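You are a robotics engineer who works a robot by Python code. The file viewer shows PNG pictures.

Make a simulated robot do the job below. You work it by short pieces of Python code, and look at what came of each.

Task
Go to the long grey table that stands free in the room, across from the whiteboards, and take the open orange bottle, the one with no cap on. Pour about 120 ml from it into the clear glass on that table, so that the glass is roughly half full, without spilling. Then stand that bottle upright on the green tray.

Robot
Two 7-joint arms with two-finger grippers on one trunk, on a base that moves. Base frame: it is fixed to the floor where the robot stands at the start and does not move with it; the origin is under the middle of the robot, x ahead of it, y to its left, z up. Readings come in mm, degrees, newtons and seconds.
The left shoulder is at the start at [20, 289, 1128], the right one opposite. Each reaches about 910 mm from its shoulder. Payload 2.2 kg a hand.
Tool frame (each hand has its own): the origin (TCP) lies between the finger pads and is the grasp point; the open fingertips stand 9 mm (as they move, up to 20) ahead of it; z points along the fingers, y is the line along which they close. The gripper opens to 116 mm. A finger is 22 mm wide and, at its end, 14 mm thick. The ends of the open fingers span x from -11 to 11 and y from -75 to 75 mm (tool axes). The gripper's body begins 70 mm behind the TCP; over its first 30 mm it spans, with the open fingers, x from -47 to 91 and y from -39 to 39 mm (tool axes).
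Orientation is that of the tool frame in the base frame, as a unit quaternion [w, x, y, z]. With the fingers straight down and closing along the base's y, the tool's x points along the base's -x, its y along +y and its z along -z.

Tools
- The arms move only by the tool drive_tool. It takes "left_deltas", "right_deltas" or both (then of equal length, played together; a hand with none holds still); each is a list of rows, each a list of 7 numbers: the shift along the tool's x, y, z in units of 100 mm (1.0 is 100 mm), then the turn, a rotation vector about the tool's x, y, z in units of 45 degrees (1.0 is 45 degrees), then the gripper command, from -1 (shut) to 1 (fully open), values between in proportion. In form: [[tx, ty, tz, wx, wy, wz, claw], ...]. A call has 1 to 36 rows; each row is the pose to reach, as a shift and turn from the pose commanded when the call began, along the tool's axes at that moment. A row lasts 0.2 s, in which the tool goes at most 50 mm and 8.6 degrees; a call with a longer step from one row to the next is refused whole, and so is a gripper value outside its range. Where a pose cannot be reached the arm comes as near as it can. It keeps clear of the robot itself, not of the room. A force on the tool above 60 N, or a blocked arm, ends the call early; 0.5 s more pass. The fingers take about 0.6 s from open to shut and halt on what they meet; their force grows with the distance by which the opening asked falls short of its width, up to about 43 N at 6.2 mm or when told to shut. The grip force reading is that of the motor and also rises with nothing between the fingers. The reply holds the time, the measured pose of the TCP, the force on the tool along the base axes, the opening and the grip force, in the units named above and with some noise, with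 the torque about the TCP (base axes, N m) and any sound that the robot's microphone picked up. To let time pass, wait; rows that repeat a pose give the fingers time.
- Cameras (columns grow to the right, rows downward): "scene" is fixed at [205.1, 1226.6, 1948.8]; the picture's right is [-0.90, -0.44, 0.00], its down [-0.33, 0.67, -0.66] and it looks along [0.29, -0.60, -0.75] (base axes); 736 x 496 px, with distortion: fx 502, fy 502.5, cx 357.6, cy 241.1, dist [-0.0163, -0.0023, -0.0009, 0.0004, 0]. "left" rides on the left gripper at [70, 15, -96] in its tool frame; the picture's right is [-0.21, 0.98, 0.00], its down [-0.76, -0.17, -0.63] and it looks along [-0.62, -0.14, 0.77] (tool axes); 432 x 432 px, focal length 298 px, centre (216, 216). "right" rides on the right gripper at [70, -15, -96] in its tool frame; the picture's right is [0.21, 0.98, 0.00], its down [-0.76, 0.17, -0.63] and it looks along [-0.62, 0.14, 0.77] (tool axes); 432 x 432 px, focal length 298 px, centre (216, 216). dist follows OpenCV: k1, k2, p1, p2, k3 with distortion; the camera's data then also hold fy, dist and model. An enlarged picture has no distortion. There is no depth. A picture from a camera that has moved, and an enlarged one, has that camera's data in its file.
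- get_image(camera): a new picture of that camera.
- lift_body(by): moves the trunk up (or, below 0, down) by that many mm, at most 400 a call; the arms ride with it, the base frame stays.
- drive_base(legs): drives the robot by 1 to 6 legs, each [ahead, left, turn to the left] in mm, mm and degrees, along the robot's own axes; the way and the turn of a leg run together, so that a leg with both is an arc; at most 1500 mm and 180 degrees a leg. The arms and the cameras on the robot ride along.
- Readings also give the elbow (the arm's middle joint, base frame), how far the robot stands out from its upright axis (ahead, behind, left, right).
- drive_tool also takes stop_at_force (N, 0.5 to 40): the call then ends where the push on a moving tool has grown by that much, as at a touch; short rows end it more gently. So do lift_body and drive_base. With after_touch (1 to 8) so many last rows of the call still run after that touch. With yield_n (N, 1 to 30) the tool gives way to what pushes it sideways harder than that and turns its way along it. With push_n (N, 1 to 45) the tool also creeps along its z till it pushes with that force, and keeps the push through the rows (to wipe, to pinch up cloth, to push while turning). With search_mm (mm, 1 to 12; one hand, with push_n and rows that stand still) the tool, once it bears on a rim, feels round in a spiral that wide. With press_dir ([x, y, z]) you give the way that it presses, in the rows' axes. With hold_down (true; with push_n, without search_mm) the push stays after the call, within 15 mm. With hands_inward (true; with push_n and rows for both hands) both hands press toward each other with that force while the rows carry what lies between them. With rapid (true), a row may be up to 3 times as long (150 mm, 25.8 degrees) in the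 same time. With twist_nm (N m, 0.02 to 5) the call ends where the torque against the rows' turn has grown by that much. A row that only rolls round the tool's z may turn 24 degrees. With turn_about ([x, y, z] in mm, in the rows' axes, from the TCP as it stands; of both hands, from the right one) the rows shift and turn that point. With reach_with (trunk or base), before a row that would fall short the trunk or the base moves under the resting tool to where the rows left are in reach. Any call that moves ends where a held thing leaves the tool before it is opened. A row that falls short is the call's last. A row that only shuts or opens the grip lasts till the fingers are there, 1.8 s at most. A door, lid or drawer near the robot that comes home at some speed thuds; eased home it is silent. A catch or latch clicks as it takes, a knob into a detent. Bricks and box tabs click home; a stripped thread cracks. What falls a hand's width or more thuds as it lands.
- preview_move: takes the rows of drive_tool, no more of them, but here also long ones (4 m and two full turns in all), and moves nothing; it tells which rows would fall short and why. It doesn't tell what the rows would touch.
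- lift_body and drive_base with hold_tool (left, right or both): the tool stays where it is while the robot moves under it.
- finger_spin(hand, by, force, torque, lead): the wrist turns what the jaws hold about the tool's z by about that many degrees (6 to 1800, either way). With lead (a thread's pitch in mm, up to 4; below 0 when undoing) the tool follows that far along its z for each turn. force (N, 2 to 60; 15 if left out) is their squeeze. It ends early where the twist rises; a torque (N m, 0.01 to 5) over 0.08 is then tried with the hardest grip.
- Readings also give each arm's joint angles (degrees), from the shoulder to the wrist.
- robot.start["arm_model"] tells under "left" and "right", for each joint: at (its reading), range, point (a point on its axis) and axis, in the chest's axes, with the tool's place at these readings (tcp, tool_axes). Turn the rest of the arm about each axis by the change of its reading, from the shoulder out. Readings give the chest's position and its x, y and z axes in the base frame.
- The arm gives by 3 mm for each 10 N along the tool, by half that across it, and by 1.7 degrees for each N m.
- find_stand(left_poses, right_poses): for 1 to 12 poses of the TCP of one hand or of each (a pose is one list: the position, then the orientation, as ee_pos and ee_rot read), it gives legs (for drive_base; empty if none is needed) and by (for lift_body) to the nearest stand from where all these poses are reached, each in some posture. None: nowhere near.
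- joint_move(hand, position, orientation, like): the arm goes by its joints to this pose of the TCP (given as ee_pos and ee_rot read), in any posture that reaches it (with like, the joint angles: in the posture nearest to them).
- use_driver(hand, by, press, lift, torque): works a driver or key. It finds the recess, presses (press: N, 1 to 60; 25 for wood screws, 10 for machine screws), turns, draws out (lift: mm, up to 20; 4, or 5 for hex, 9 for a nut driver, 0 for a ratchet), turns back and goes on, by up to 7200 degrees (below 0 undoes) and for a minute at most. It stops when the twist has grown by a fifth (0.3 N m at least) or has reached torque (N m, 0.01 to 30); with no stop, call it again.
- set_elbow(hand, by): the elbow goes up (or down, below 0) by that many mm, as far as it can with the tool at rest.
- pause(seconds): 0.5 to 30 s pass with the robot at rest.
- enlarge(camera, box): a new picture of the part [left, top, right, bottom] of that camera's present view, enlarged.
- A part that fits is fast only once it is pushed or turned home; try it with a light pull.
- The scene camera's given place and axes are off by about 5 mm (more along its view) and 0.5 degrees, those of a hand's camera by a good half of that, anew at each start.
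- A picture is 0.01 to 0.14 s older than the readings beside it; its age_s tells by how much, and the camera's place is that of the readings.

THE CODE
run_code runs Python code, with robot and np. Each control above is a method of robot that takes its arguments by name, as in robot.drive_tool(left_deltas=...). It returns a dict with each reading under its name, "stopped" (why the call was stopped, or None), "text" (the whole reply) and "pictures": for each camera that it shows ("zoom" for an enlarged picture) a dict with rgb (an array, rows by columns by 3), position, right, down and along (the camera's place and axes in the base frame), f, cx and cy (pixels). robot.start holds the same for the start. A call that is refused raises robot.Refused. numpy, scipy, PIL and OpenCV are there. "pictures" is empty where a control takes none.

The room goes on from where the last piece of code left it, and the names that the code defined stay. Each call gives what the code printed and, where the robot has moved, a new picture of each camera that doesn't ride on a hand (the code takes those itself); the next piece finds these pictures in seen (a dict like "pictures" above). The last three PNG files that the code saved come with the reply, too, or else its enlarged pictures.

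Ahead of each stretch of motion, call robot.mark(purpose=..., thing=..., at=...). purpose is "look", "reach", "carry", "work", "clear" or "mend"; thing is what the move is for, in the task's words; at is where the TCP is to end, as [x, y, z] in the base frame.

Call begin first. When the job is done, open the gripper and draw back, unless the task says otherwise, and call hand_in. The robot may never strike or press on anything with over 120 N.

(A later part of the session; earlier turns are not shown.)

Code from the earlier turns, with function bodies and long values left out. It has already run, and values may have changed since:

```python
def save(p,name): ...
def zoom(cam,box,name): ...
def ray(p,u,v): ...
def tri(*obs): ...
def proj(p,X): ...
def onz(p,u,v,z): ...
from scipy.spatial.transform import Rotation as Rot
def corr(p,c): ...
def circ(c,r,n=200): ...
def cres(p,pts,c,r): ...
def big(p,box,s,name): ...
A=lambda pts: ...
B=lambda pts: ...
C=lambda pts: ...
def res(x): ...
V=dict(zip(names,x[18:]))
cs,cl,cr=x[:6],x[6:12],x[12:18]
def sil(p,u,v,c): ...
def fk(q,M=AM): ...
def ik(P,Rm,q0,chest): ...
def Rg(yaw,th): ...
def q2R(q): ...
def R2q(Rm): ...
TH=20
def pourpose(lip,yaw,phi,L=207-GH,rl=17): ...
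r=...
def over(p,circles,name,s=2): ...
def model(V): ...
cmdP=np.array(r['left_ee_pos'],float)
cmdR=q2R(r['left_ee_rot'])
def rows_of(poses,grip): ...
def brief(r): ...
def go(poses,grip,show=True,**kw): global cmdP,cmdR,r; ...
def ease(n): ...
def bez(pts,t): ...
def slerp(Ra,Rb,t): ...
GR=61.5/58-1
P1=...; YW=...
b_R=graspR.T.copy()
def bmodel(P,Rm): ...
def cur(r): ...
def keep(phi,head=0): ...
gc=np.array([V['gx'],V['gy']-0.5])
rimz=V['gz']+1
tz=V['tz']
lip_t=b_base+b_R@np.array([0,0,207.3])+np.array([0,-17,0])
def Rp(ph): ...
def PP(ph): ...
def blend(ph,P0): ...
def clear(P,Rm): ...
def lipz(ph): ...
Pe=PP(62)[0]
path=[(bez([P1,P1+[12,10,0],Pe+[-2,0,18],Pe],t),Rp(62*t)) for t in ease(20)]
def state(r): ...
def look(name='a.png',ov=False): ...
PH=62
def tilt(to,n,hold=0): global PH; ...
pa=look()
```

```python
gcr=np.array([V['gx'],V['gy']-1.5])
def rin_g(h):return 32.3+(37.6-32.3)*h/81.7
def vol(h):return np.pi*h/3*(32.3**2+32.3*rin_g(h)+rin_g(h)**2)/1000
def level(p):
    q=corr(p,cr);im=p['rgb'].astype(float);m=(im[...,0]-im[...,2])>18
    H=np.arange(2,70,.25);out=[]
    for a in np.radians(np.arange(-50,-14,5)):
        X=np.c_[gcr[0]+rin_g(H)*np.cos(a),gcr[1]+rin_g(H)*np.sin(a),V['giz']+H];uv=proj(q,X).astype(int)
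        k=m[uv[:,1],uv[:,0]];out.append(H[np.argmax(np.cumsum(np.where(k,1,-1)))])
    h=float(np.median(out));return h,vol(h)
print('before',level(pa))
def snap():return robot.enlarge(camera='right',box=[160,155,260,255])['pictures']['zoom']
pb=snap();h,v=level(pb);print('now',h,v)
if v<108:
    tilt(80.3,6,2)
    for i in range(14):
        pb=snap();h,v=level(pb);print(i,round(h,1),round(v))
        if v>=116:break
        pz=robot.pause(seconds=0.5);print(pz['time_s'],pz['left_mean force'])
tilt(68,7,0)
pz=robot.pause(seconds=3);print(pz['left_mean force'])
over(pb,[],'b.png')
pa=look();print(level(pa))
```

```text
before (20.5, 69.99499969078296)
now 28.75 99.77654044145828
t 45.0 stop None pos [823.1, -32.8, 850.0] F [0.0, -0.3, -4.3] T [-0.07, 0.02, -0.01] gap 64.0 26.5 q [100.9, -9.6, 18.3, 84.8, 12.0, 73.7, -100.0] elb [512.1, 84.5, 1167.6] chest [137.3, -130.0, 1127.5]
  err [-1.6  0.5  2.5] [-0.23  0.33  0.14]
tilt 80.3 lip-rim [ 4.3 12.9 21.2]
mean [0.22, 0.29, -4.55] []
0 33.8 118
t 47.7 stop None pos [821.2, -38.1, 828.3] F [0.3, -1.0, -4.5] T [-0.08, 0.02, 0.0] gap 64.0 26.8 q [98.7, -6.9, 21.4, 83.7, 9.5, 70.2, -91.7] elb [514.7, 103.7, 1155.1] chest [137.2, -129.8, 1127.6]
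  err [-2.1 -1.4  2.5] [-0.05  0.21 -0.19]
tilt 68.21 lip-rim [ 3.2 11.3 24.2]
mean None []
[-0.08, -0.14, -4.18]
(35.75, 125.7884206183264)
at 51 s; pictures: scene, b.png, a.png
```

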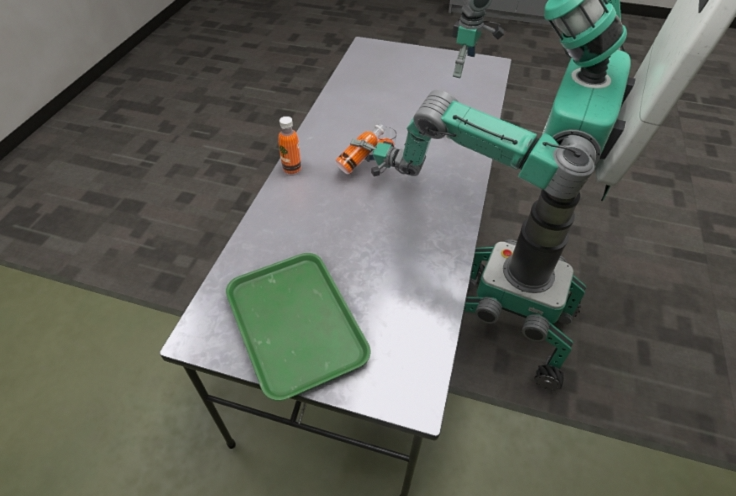

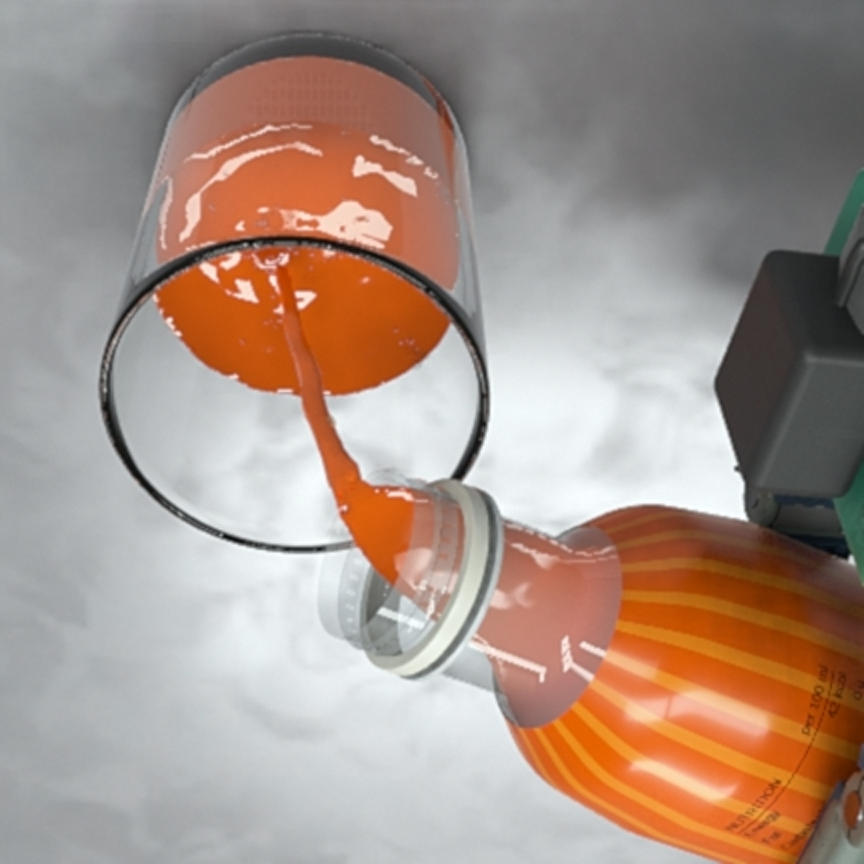

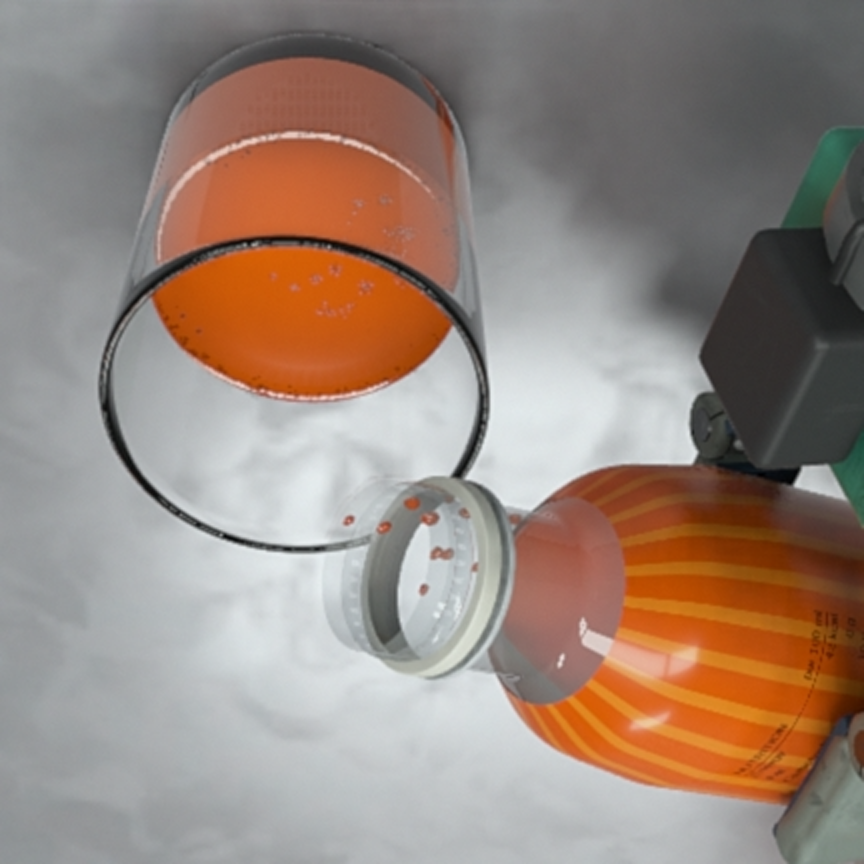

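```python
T=np.array([685,595,830.1+3]);YT=33;RT=Rg(YT,TH)
sm=lambda t:(lambda u:u*u*(3-2*u))(np.clip(t,0,1))
Ps=cmdP.copy();Pu=np.array([803,-35,890.]);N=33;path=[]
for i in range(1,N+1):
    a=sm(i/14);b=sm((i-6)/(N-6))
    P=bez([Ps,Ps+[0,2,22],Pu+[10,5,0],Pu],a)+bez([Pu,Pu+[-10,200,0],T+[0,0,110],T+[0,0,16]],b)-Pu
    Rm=Rot.from_euler('z',(YT-YW)*b,degrees=True).as_matrix()@Rp(68*(1-a));path.append((P,Rm))
cl_=np.array([clear(*p) for p in path]);print(cl_.min(0))
for (P,Rm),c in list(zip(path,cl_))[::2]:print(P.round(),c)
pv=robot.preview_move(left_deltas=rows_of(path+[(T-[0,0,8],RT)],GR))['text'];print(pv)
if 'every row' in pv and cl_.min()>9:
    robot.mark(purpose='carry',thing='the open orange bottle, to the green tray',at=T.tolist())
    go(path,GR);state(r)
    zb=zoom('scene',[215,215,415,405],'b.png')
    L6=robot.get_image(camera='left')['pictures']['left'];save(L6,'L.png')
    zc=zoom('scene',[355,115,420,175],'c.png')
```

```text
[14. 19. 19. 22.]
[823. -37. 827.] [14. 24. 19. 22.]
[823. -36. 834.] [23. 24. 19. 27.]
[821. -35. 849.] [40. 27. 34. 36.]
[817. -31. 866.] [61. 36. 33. 51.]
[810. -11. 881.] [84. 47. 55. 68.]
[802.  26. 889.] [115.  56.  87.  82.]
[791.  81. 893.] [164.  63. 139.  90.]
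[779. 155. 897.] [236.  67. 211.  95.]
[763. 242. 901.] [323.  71. 297.  99.]
[745. 333. 904.] [414.  74. 389. 102.]
[726. 419. 904.] [501.  74. 474. 102.]
[710. 491. 900.] [573.  70. 542.  98.]
[698. 544. 891.] [627.  61. 589.  89.]
[690. 576. 878.] [659.  48. 614.  76.]
[686. 591. 864.] [674.  34. 620.  62.]
[685. 595. 853.] [678.  23. 618.  51.]
[685. 595. 849.] [679.  19. 616.  47.]
every row is in reach
t 58.4 stop None pos [683.9, 595.4, 851.4] F [-0.1, -0.2, -3.8] T [0.0, 0.0, 0.0] gap 64.0 26.5 q [116.9, 74.3, 21.6, 93.2, -10.0, 44.1, -48.8] elb [266.2, 507.4, 1150.2] chest [136.1, -124.1, 1126.8]
  err [-1.1  0.4  2.3] [-0.05  0.02 -0.13]
tilt 0.32 lip-rim [-82.1 734.9 134.9]
b.png (499, 736, 3) 1315.0 480.2 68.3
c.png (499, 736, 3) 4173.6 119.3 1048.0
at 58 s; pictures: scene, b.png, L.png, c.png
```

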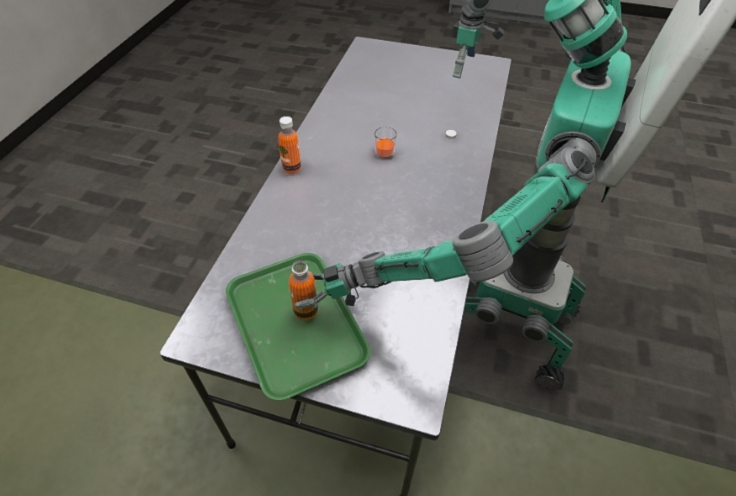

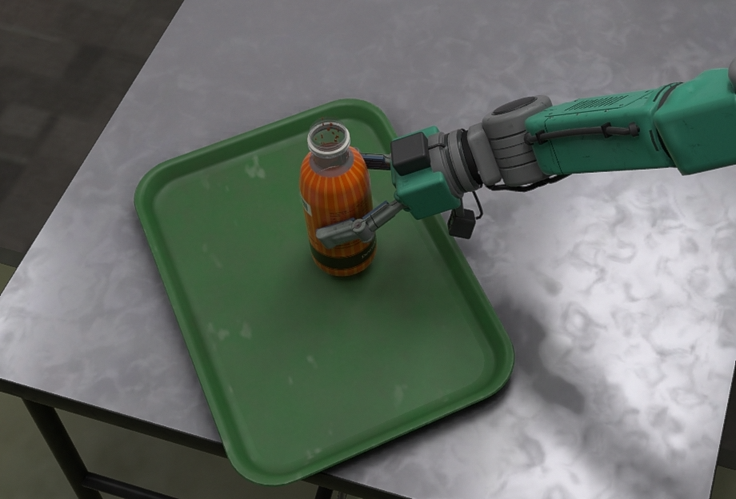

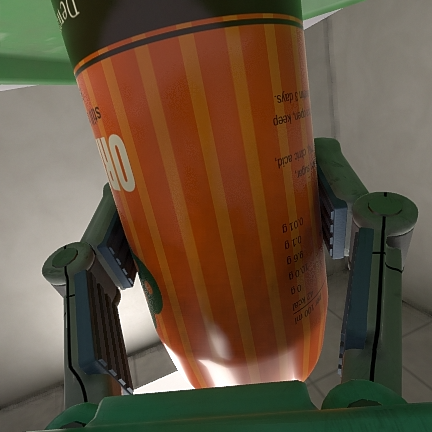

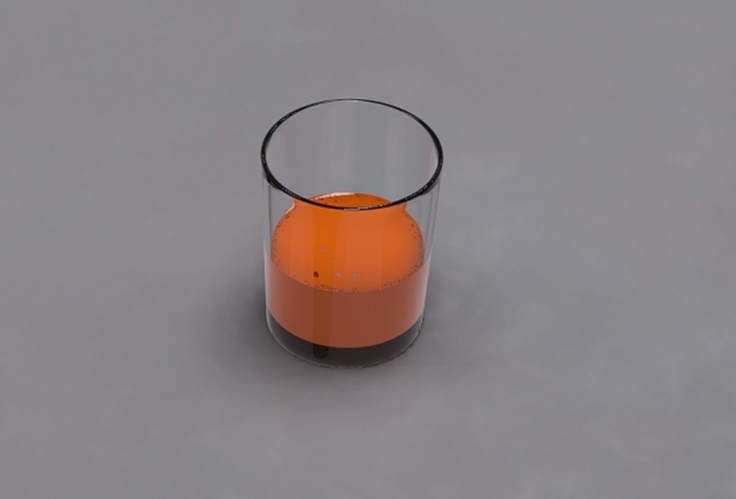

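```python
robot.mark(purpose='carry',thing='the open orange bottle, onto the green tray',at=T.tolist())
st=cmdP.copy()
path=[(st-[0,0,d],RT) for d in(3,7,10,12,14,16,18,20,22,24)]
go(path,GR,stop_at_force=3.5);state(r)
```

```text
t 60.5 stop stopped in row 8 (left hand): the force on the tool changed by as much as was asked; the commanded pose now lies on the row's line, as far along as the tool got pos [684.0, 594.1, 835.4] F [-1.1, 1.0, -0.8] T [-0.04, 0.06, 0.0] gap 64.0 26.5 q [112.9, 72.7, 22.5, 91.6, -12.0, 44.7, -44.6] elb [274.7, 503.8, 1148.5] chest [135.7, -124.6, 1126.8]
  err [-1.  -0.9 10.3] [-0.1   0.17 -0.14]
tilt 0.36 lip-rim [-81.6 733.7 118.9]
at 60 s; pictures: scene
```

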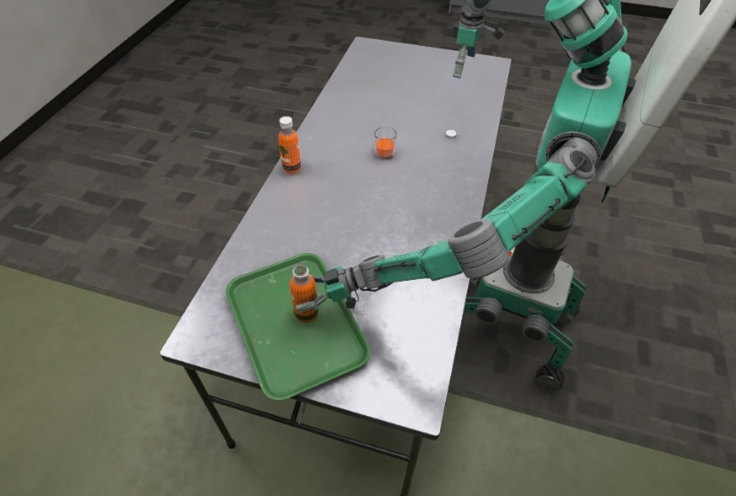

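```python
st=cmdP.copy();Rc=cmdR.copy();end=st-135*Rc[:,2]+[0,0,70]
robot.mark(purpose='clear',thing='the open orange bottle on the green tray',at=end.round(1).tolist())
path=[(st,Rc)]*4+[(bez([st,st-70*Rc[:,2],st-125*Rc[:,2],end],t),Rc) for t in ease(9)]
go(path,[0.3,0.7,1,1]+[1]*9)
zb=zoom('scene',[215,215,415,405],'b.png')
zc=zoom('scene',[260,100,480,250],'c.png')
pa=look();print(level(pa))
print('bottle mouth',onz(corr(seen['scene'],cs),301,271,V['tz']+3.5+198).round())
```

```text
t 65.1 stop None pos [577.8, 525.0, 951.7] F [1.3, -0.9, 0.0] T [-0.01, 0.01, 0.01] gap 113.8 0.1 q [125.2, 108.6, 44.5, 125.4, 6.8, 55.8, -100.1] elb [85.4, 510.1, 1052.6] chest [133.9, -125.8, 1125.8]
  err [ 0.2 -0.3 -0.3] [-0.29  0.08 -0.04]
b.png (499, 736, 3) 1315.0 480.2 68.3
c.png (499, 736, 3) 1669.9 326.7 469.4
(35.875, 126.25917518890488)
bottle mouth [678. 594. 944.]
at 65 s; pictures: scene, b.png, c.png, a.png
```

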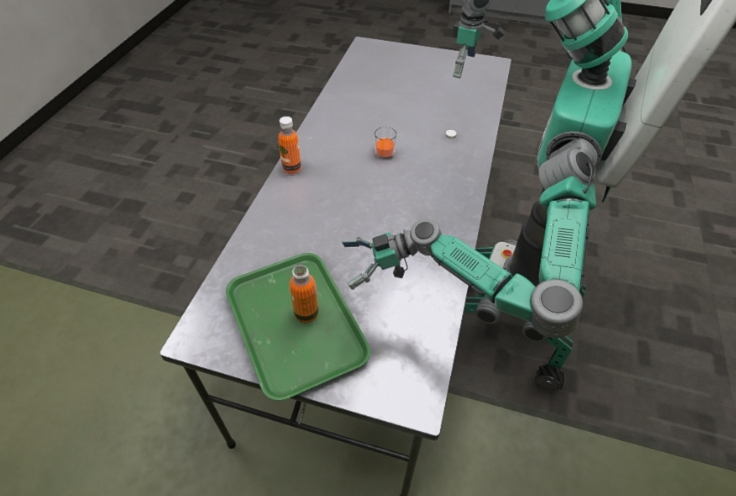

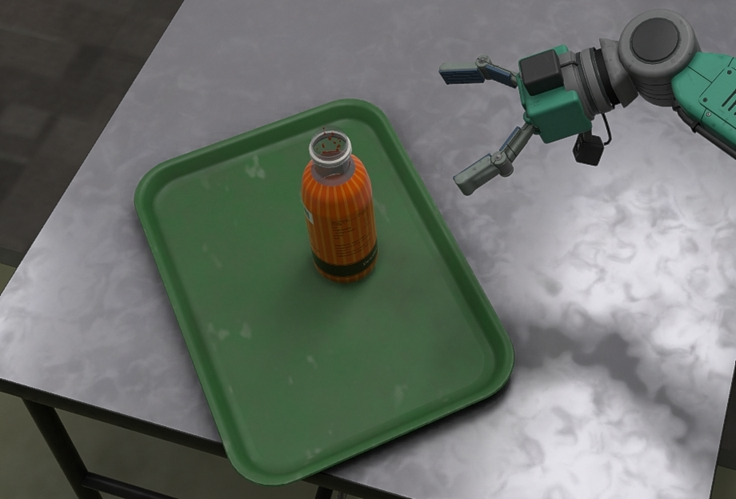

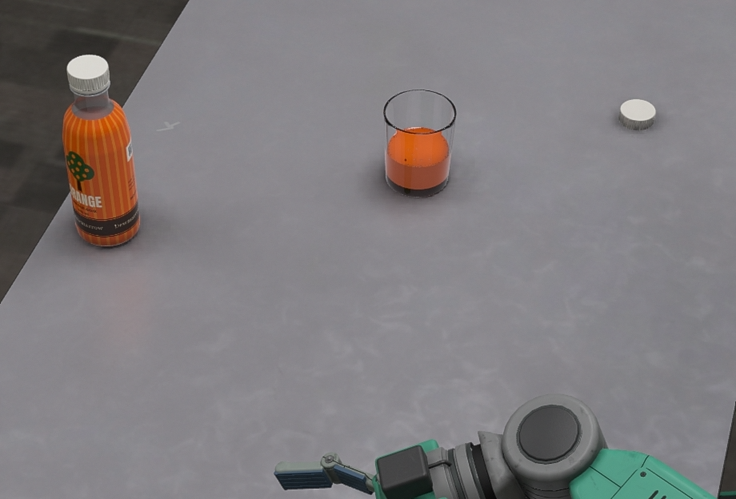

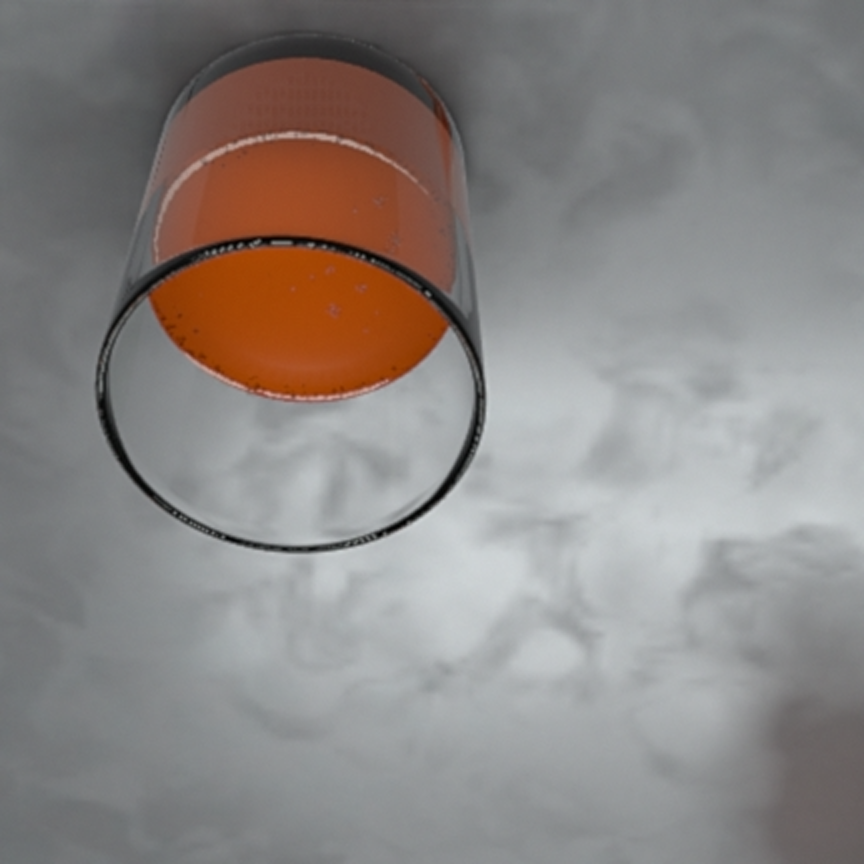

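Request:
hand_in()

```text
Handed in.
```

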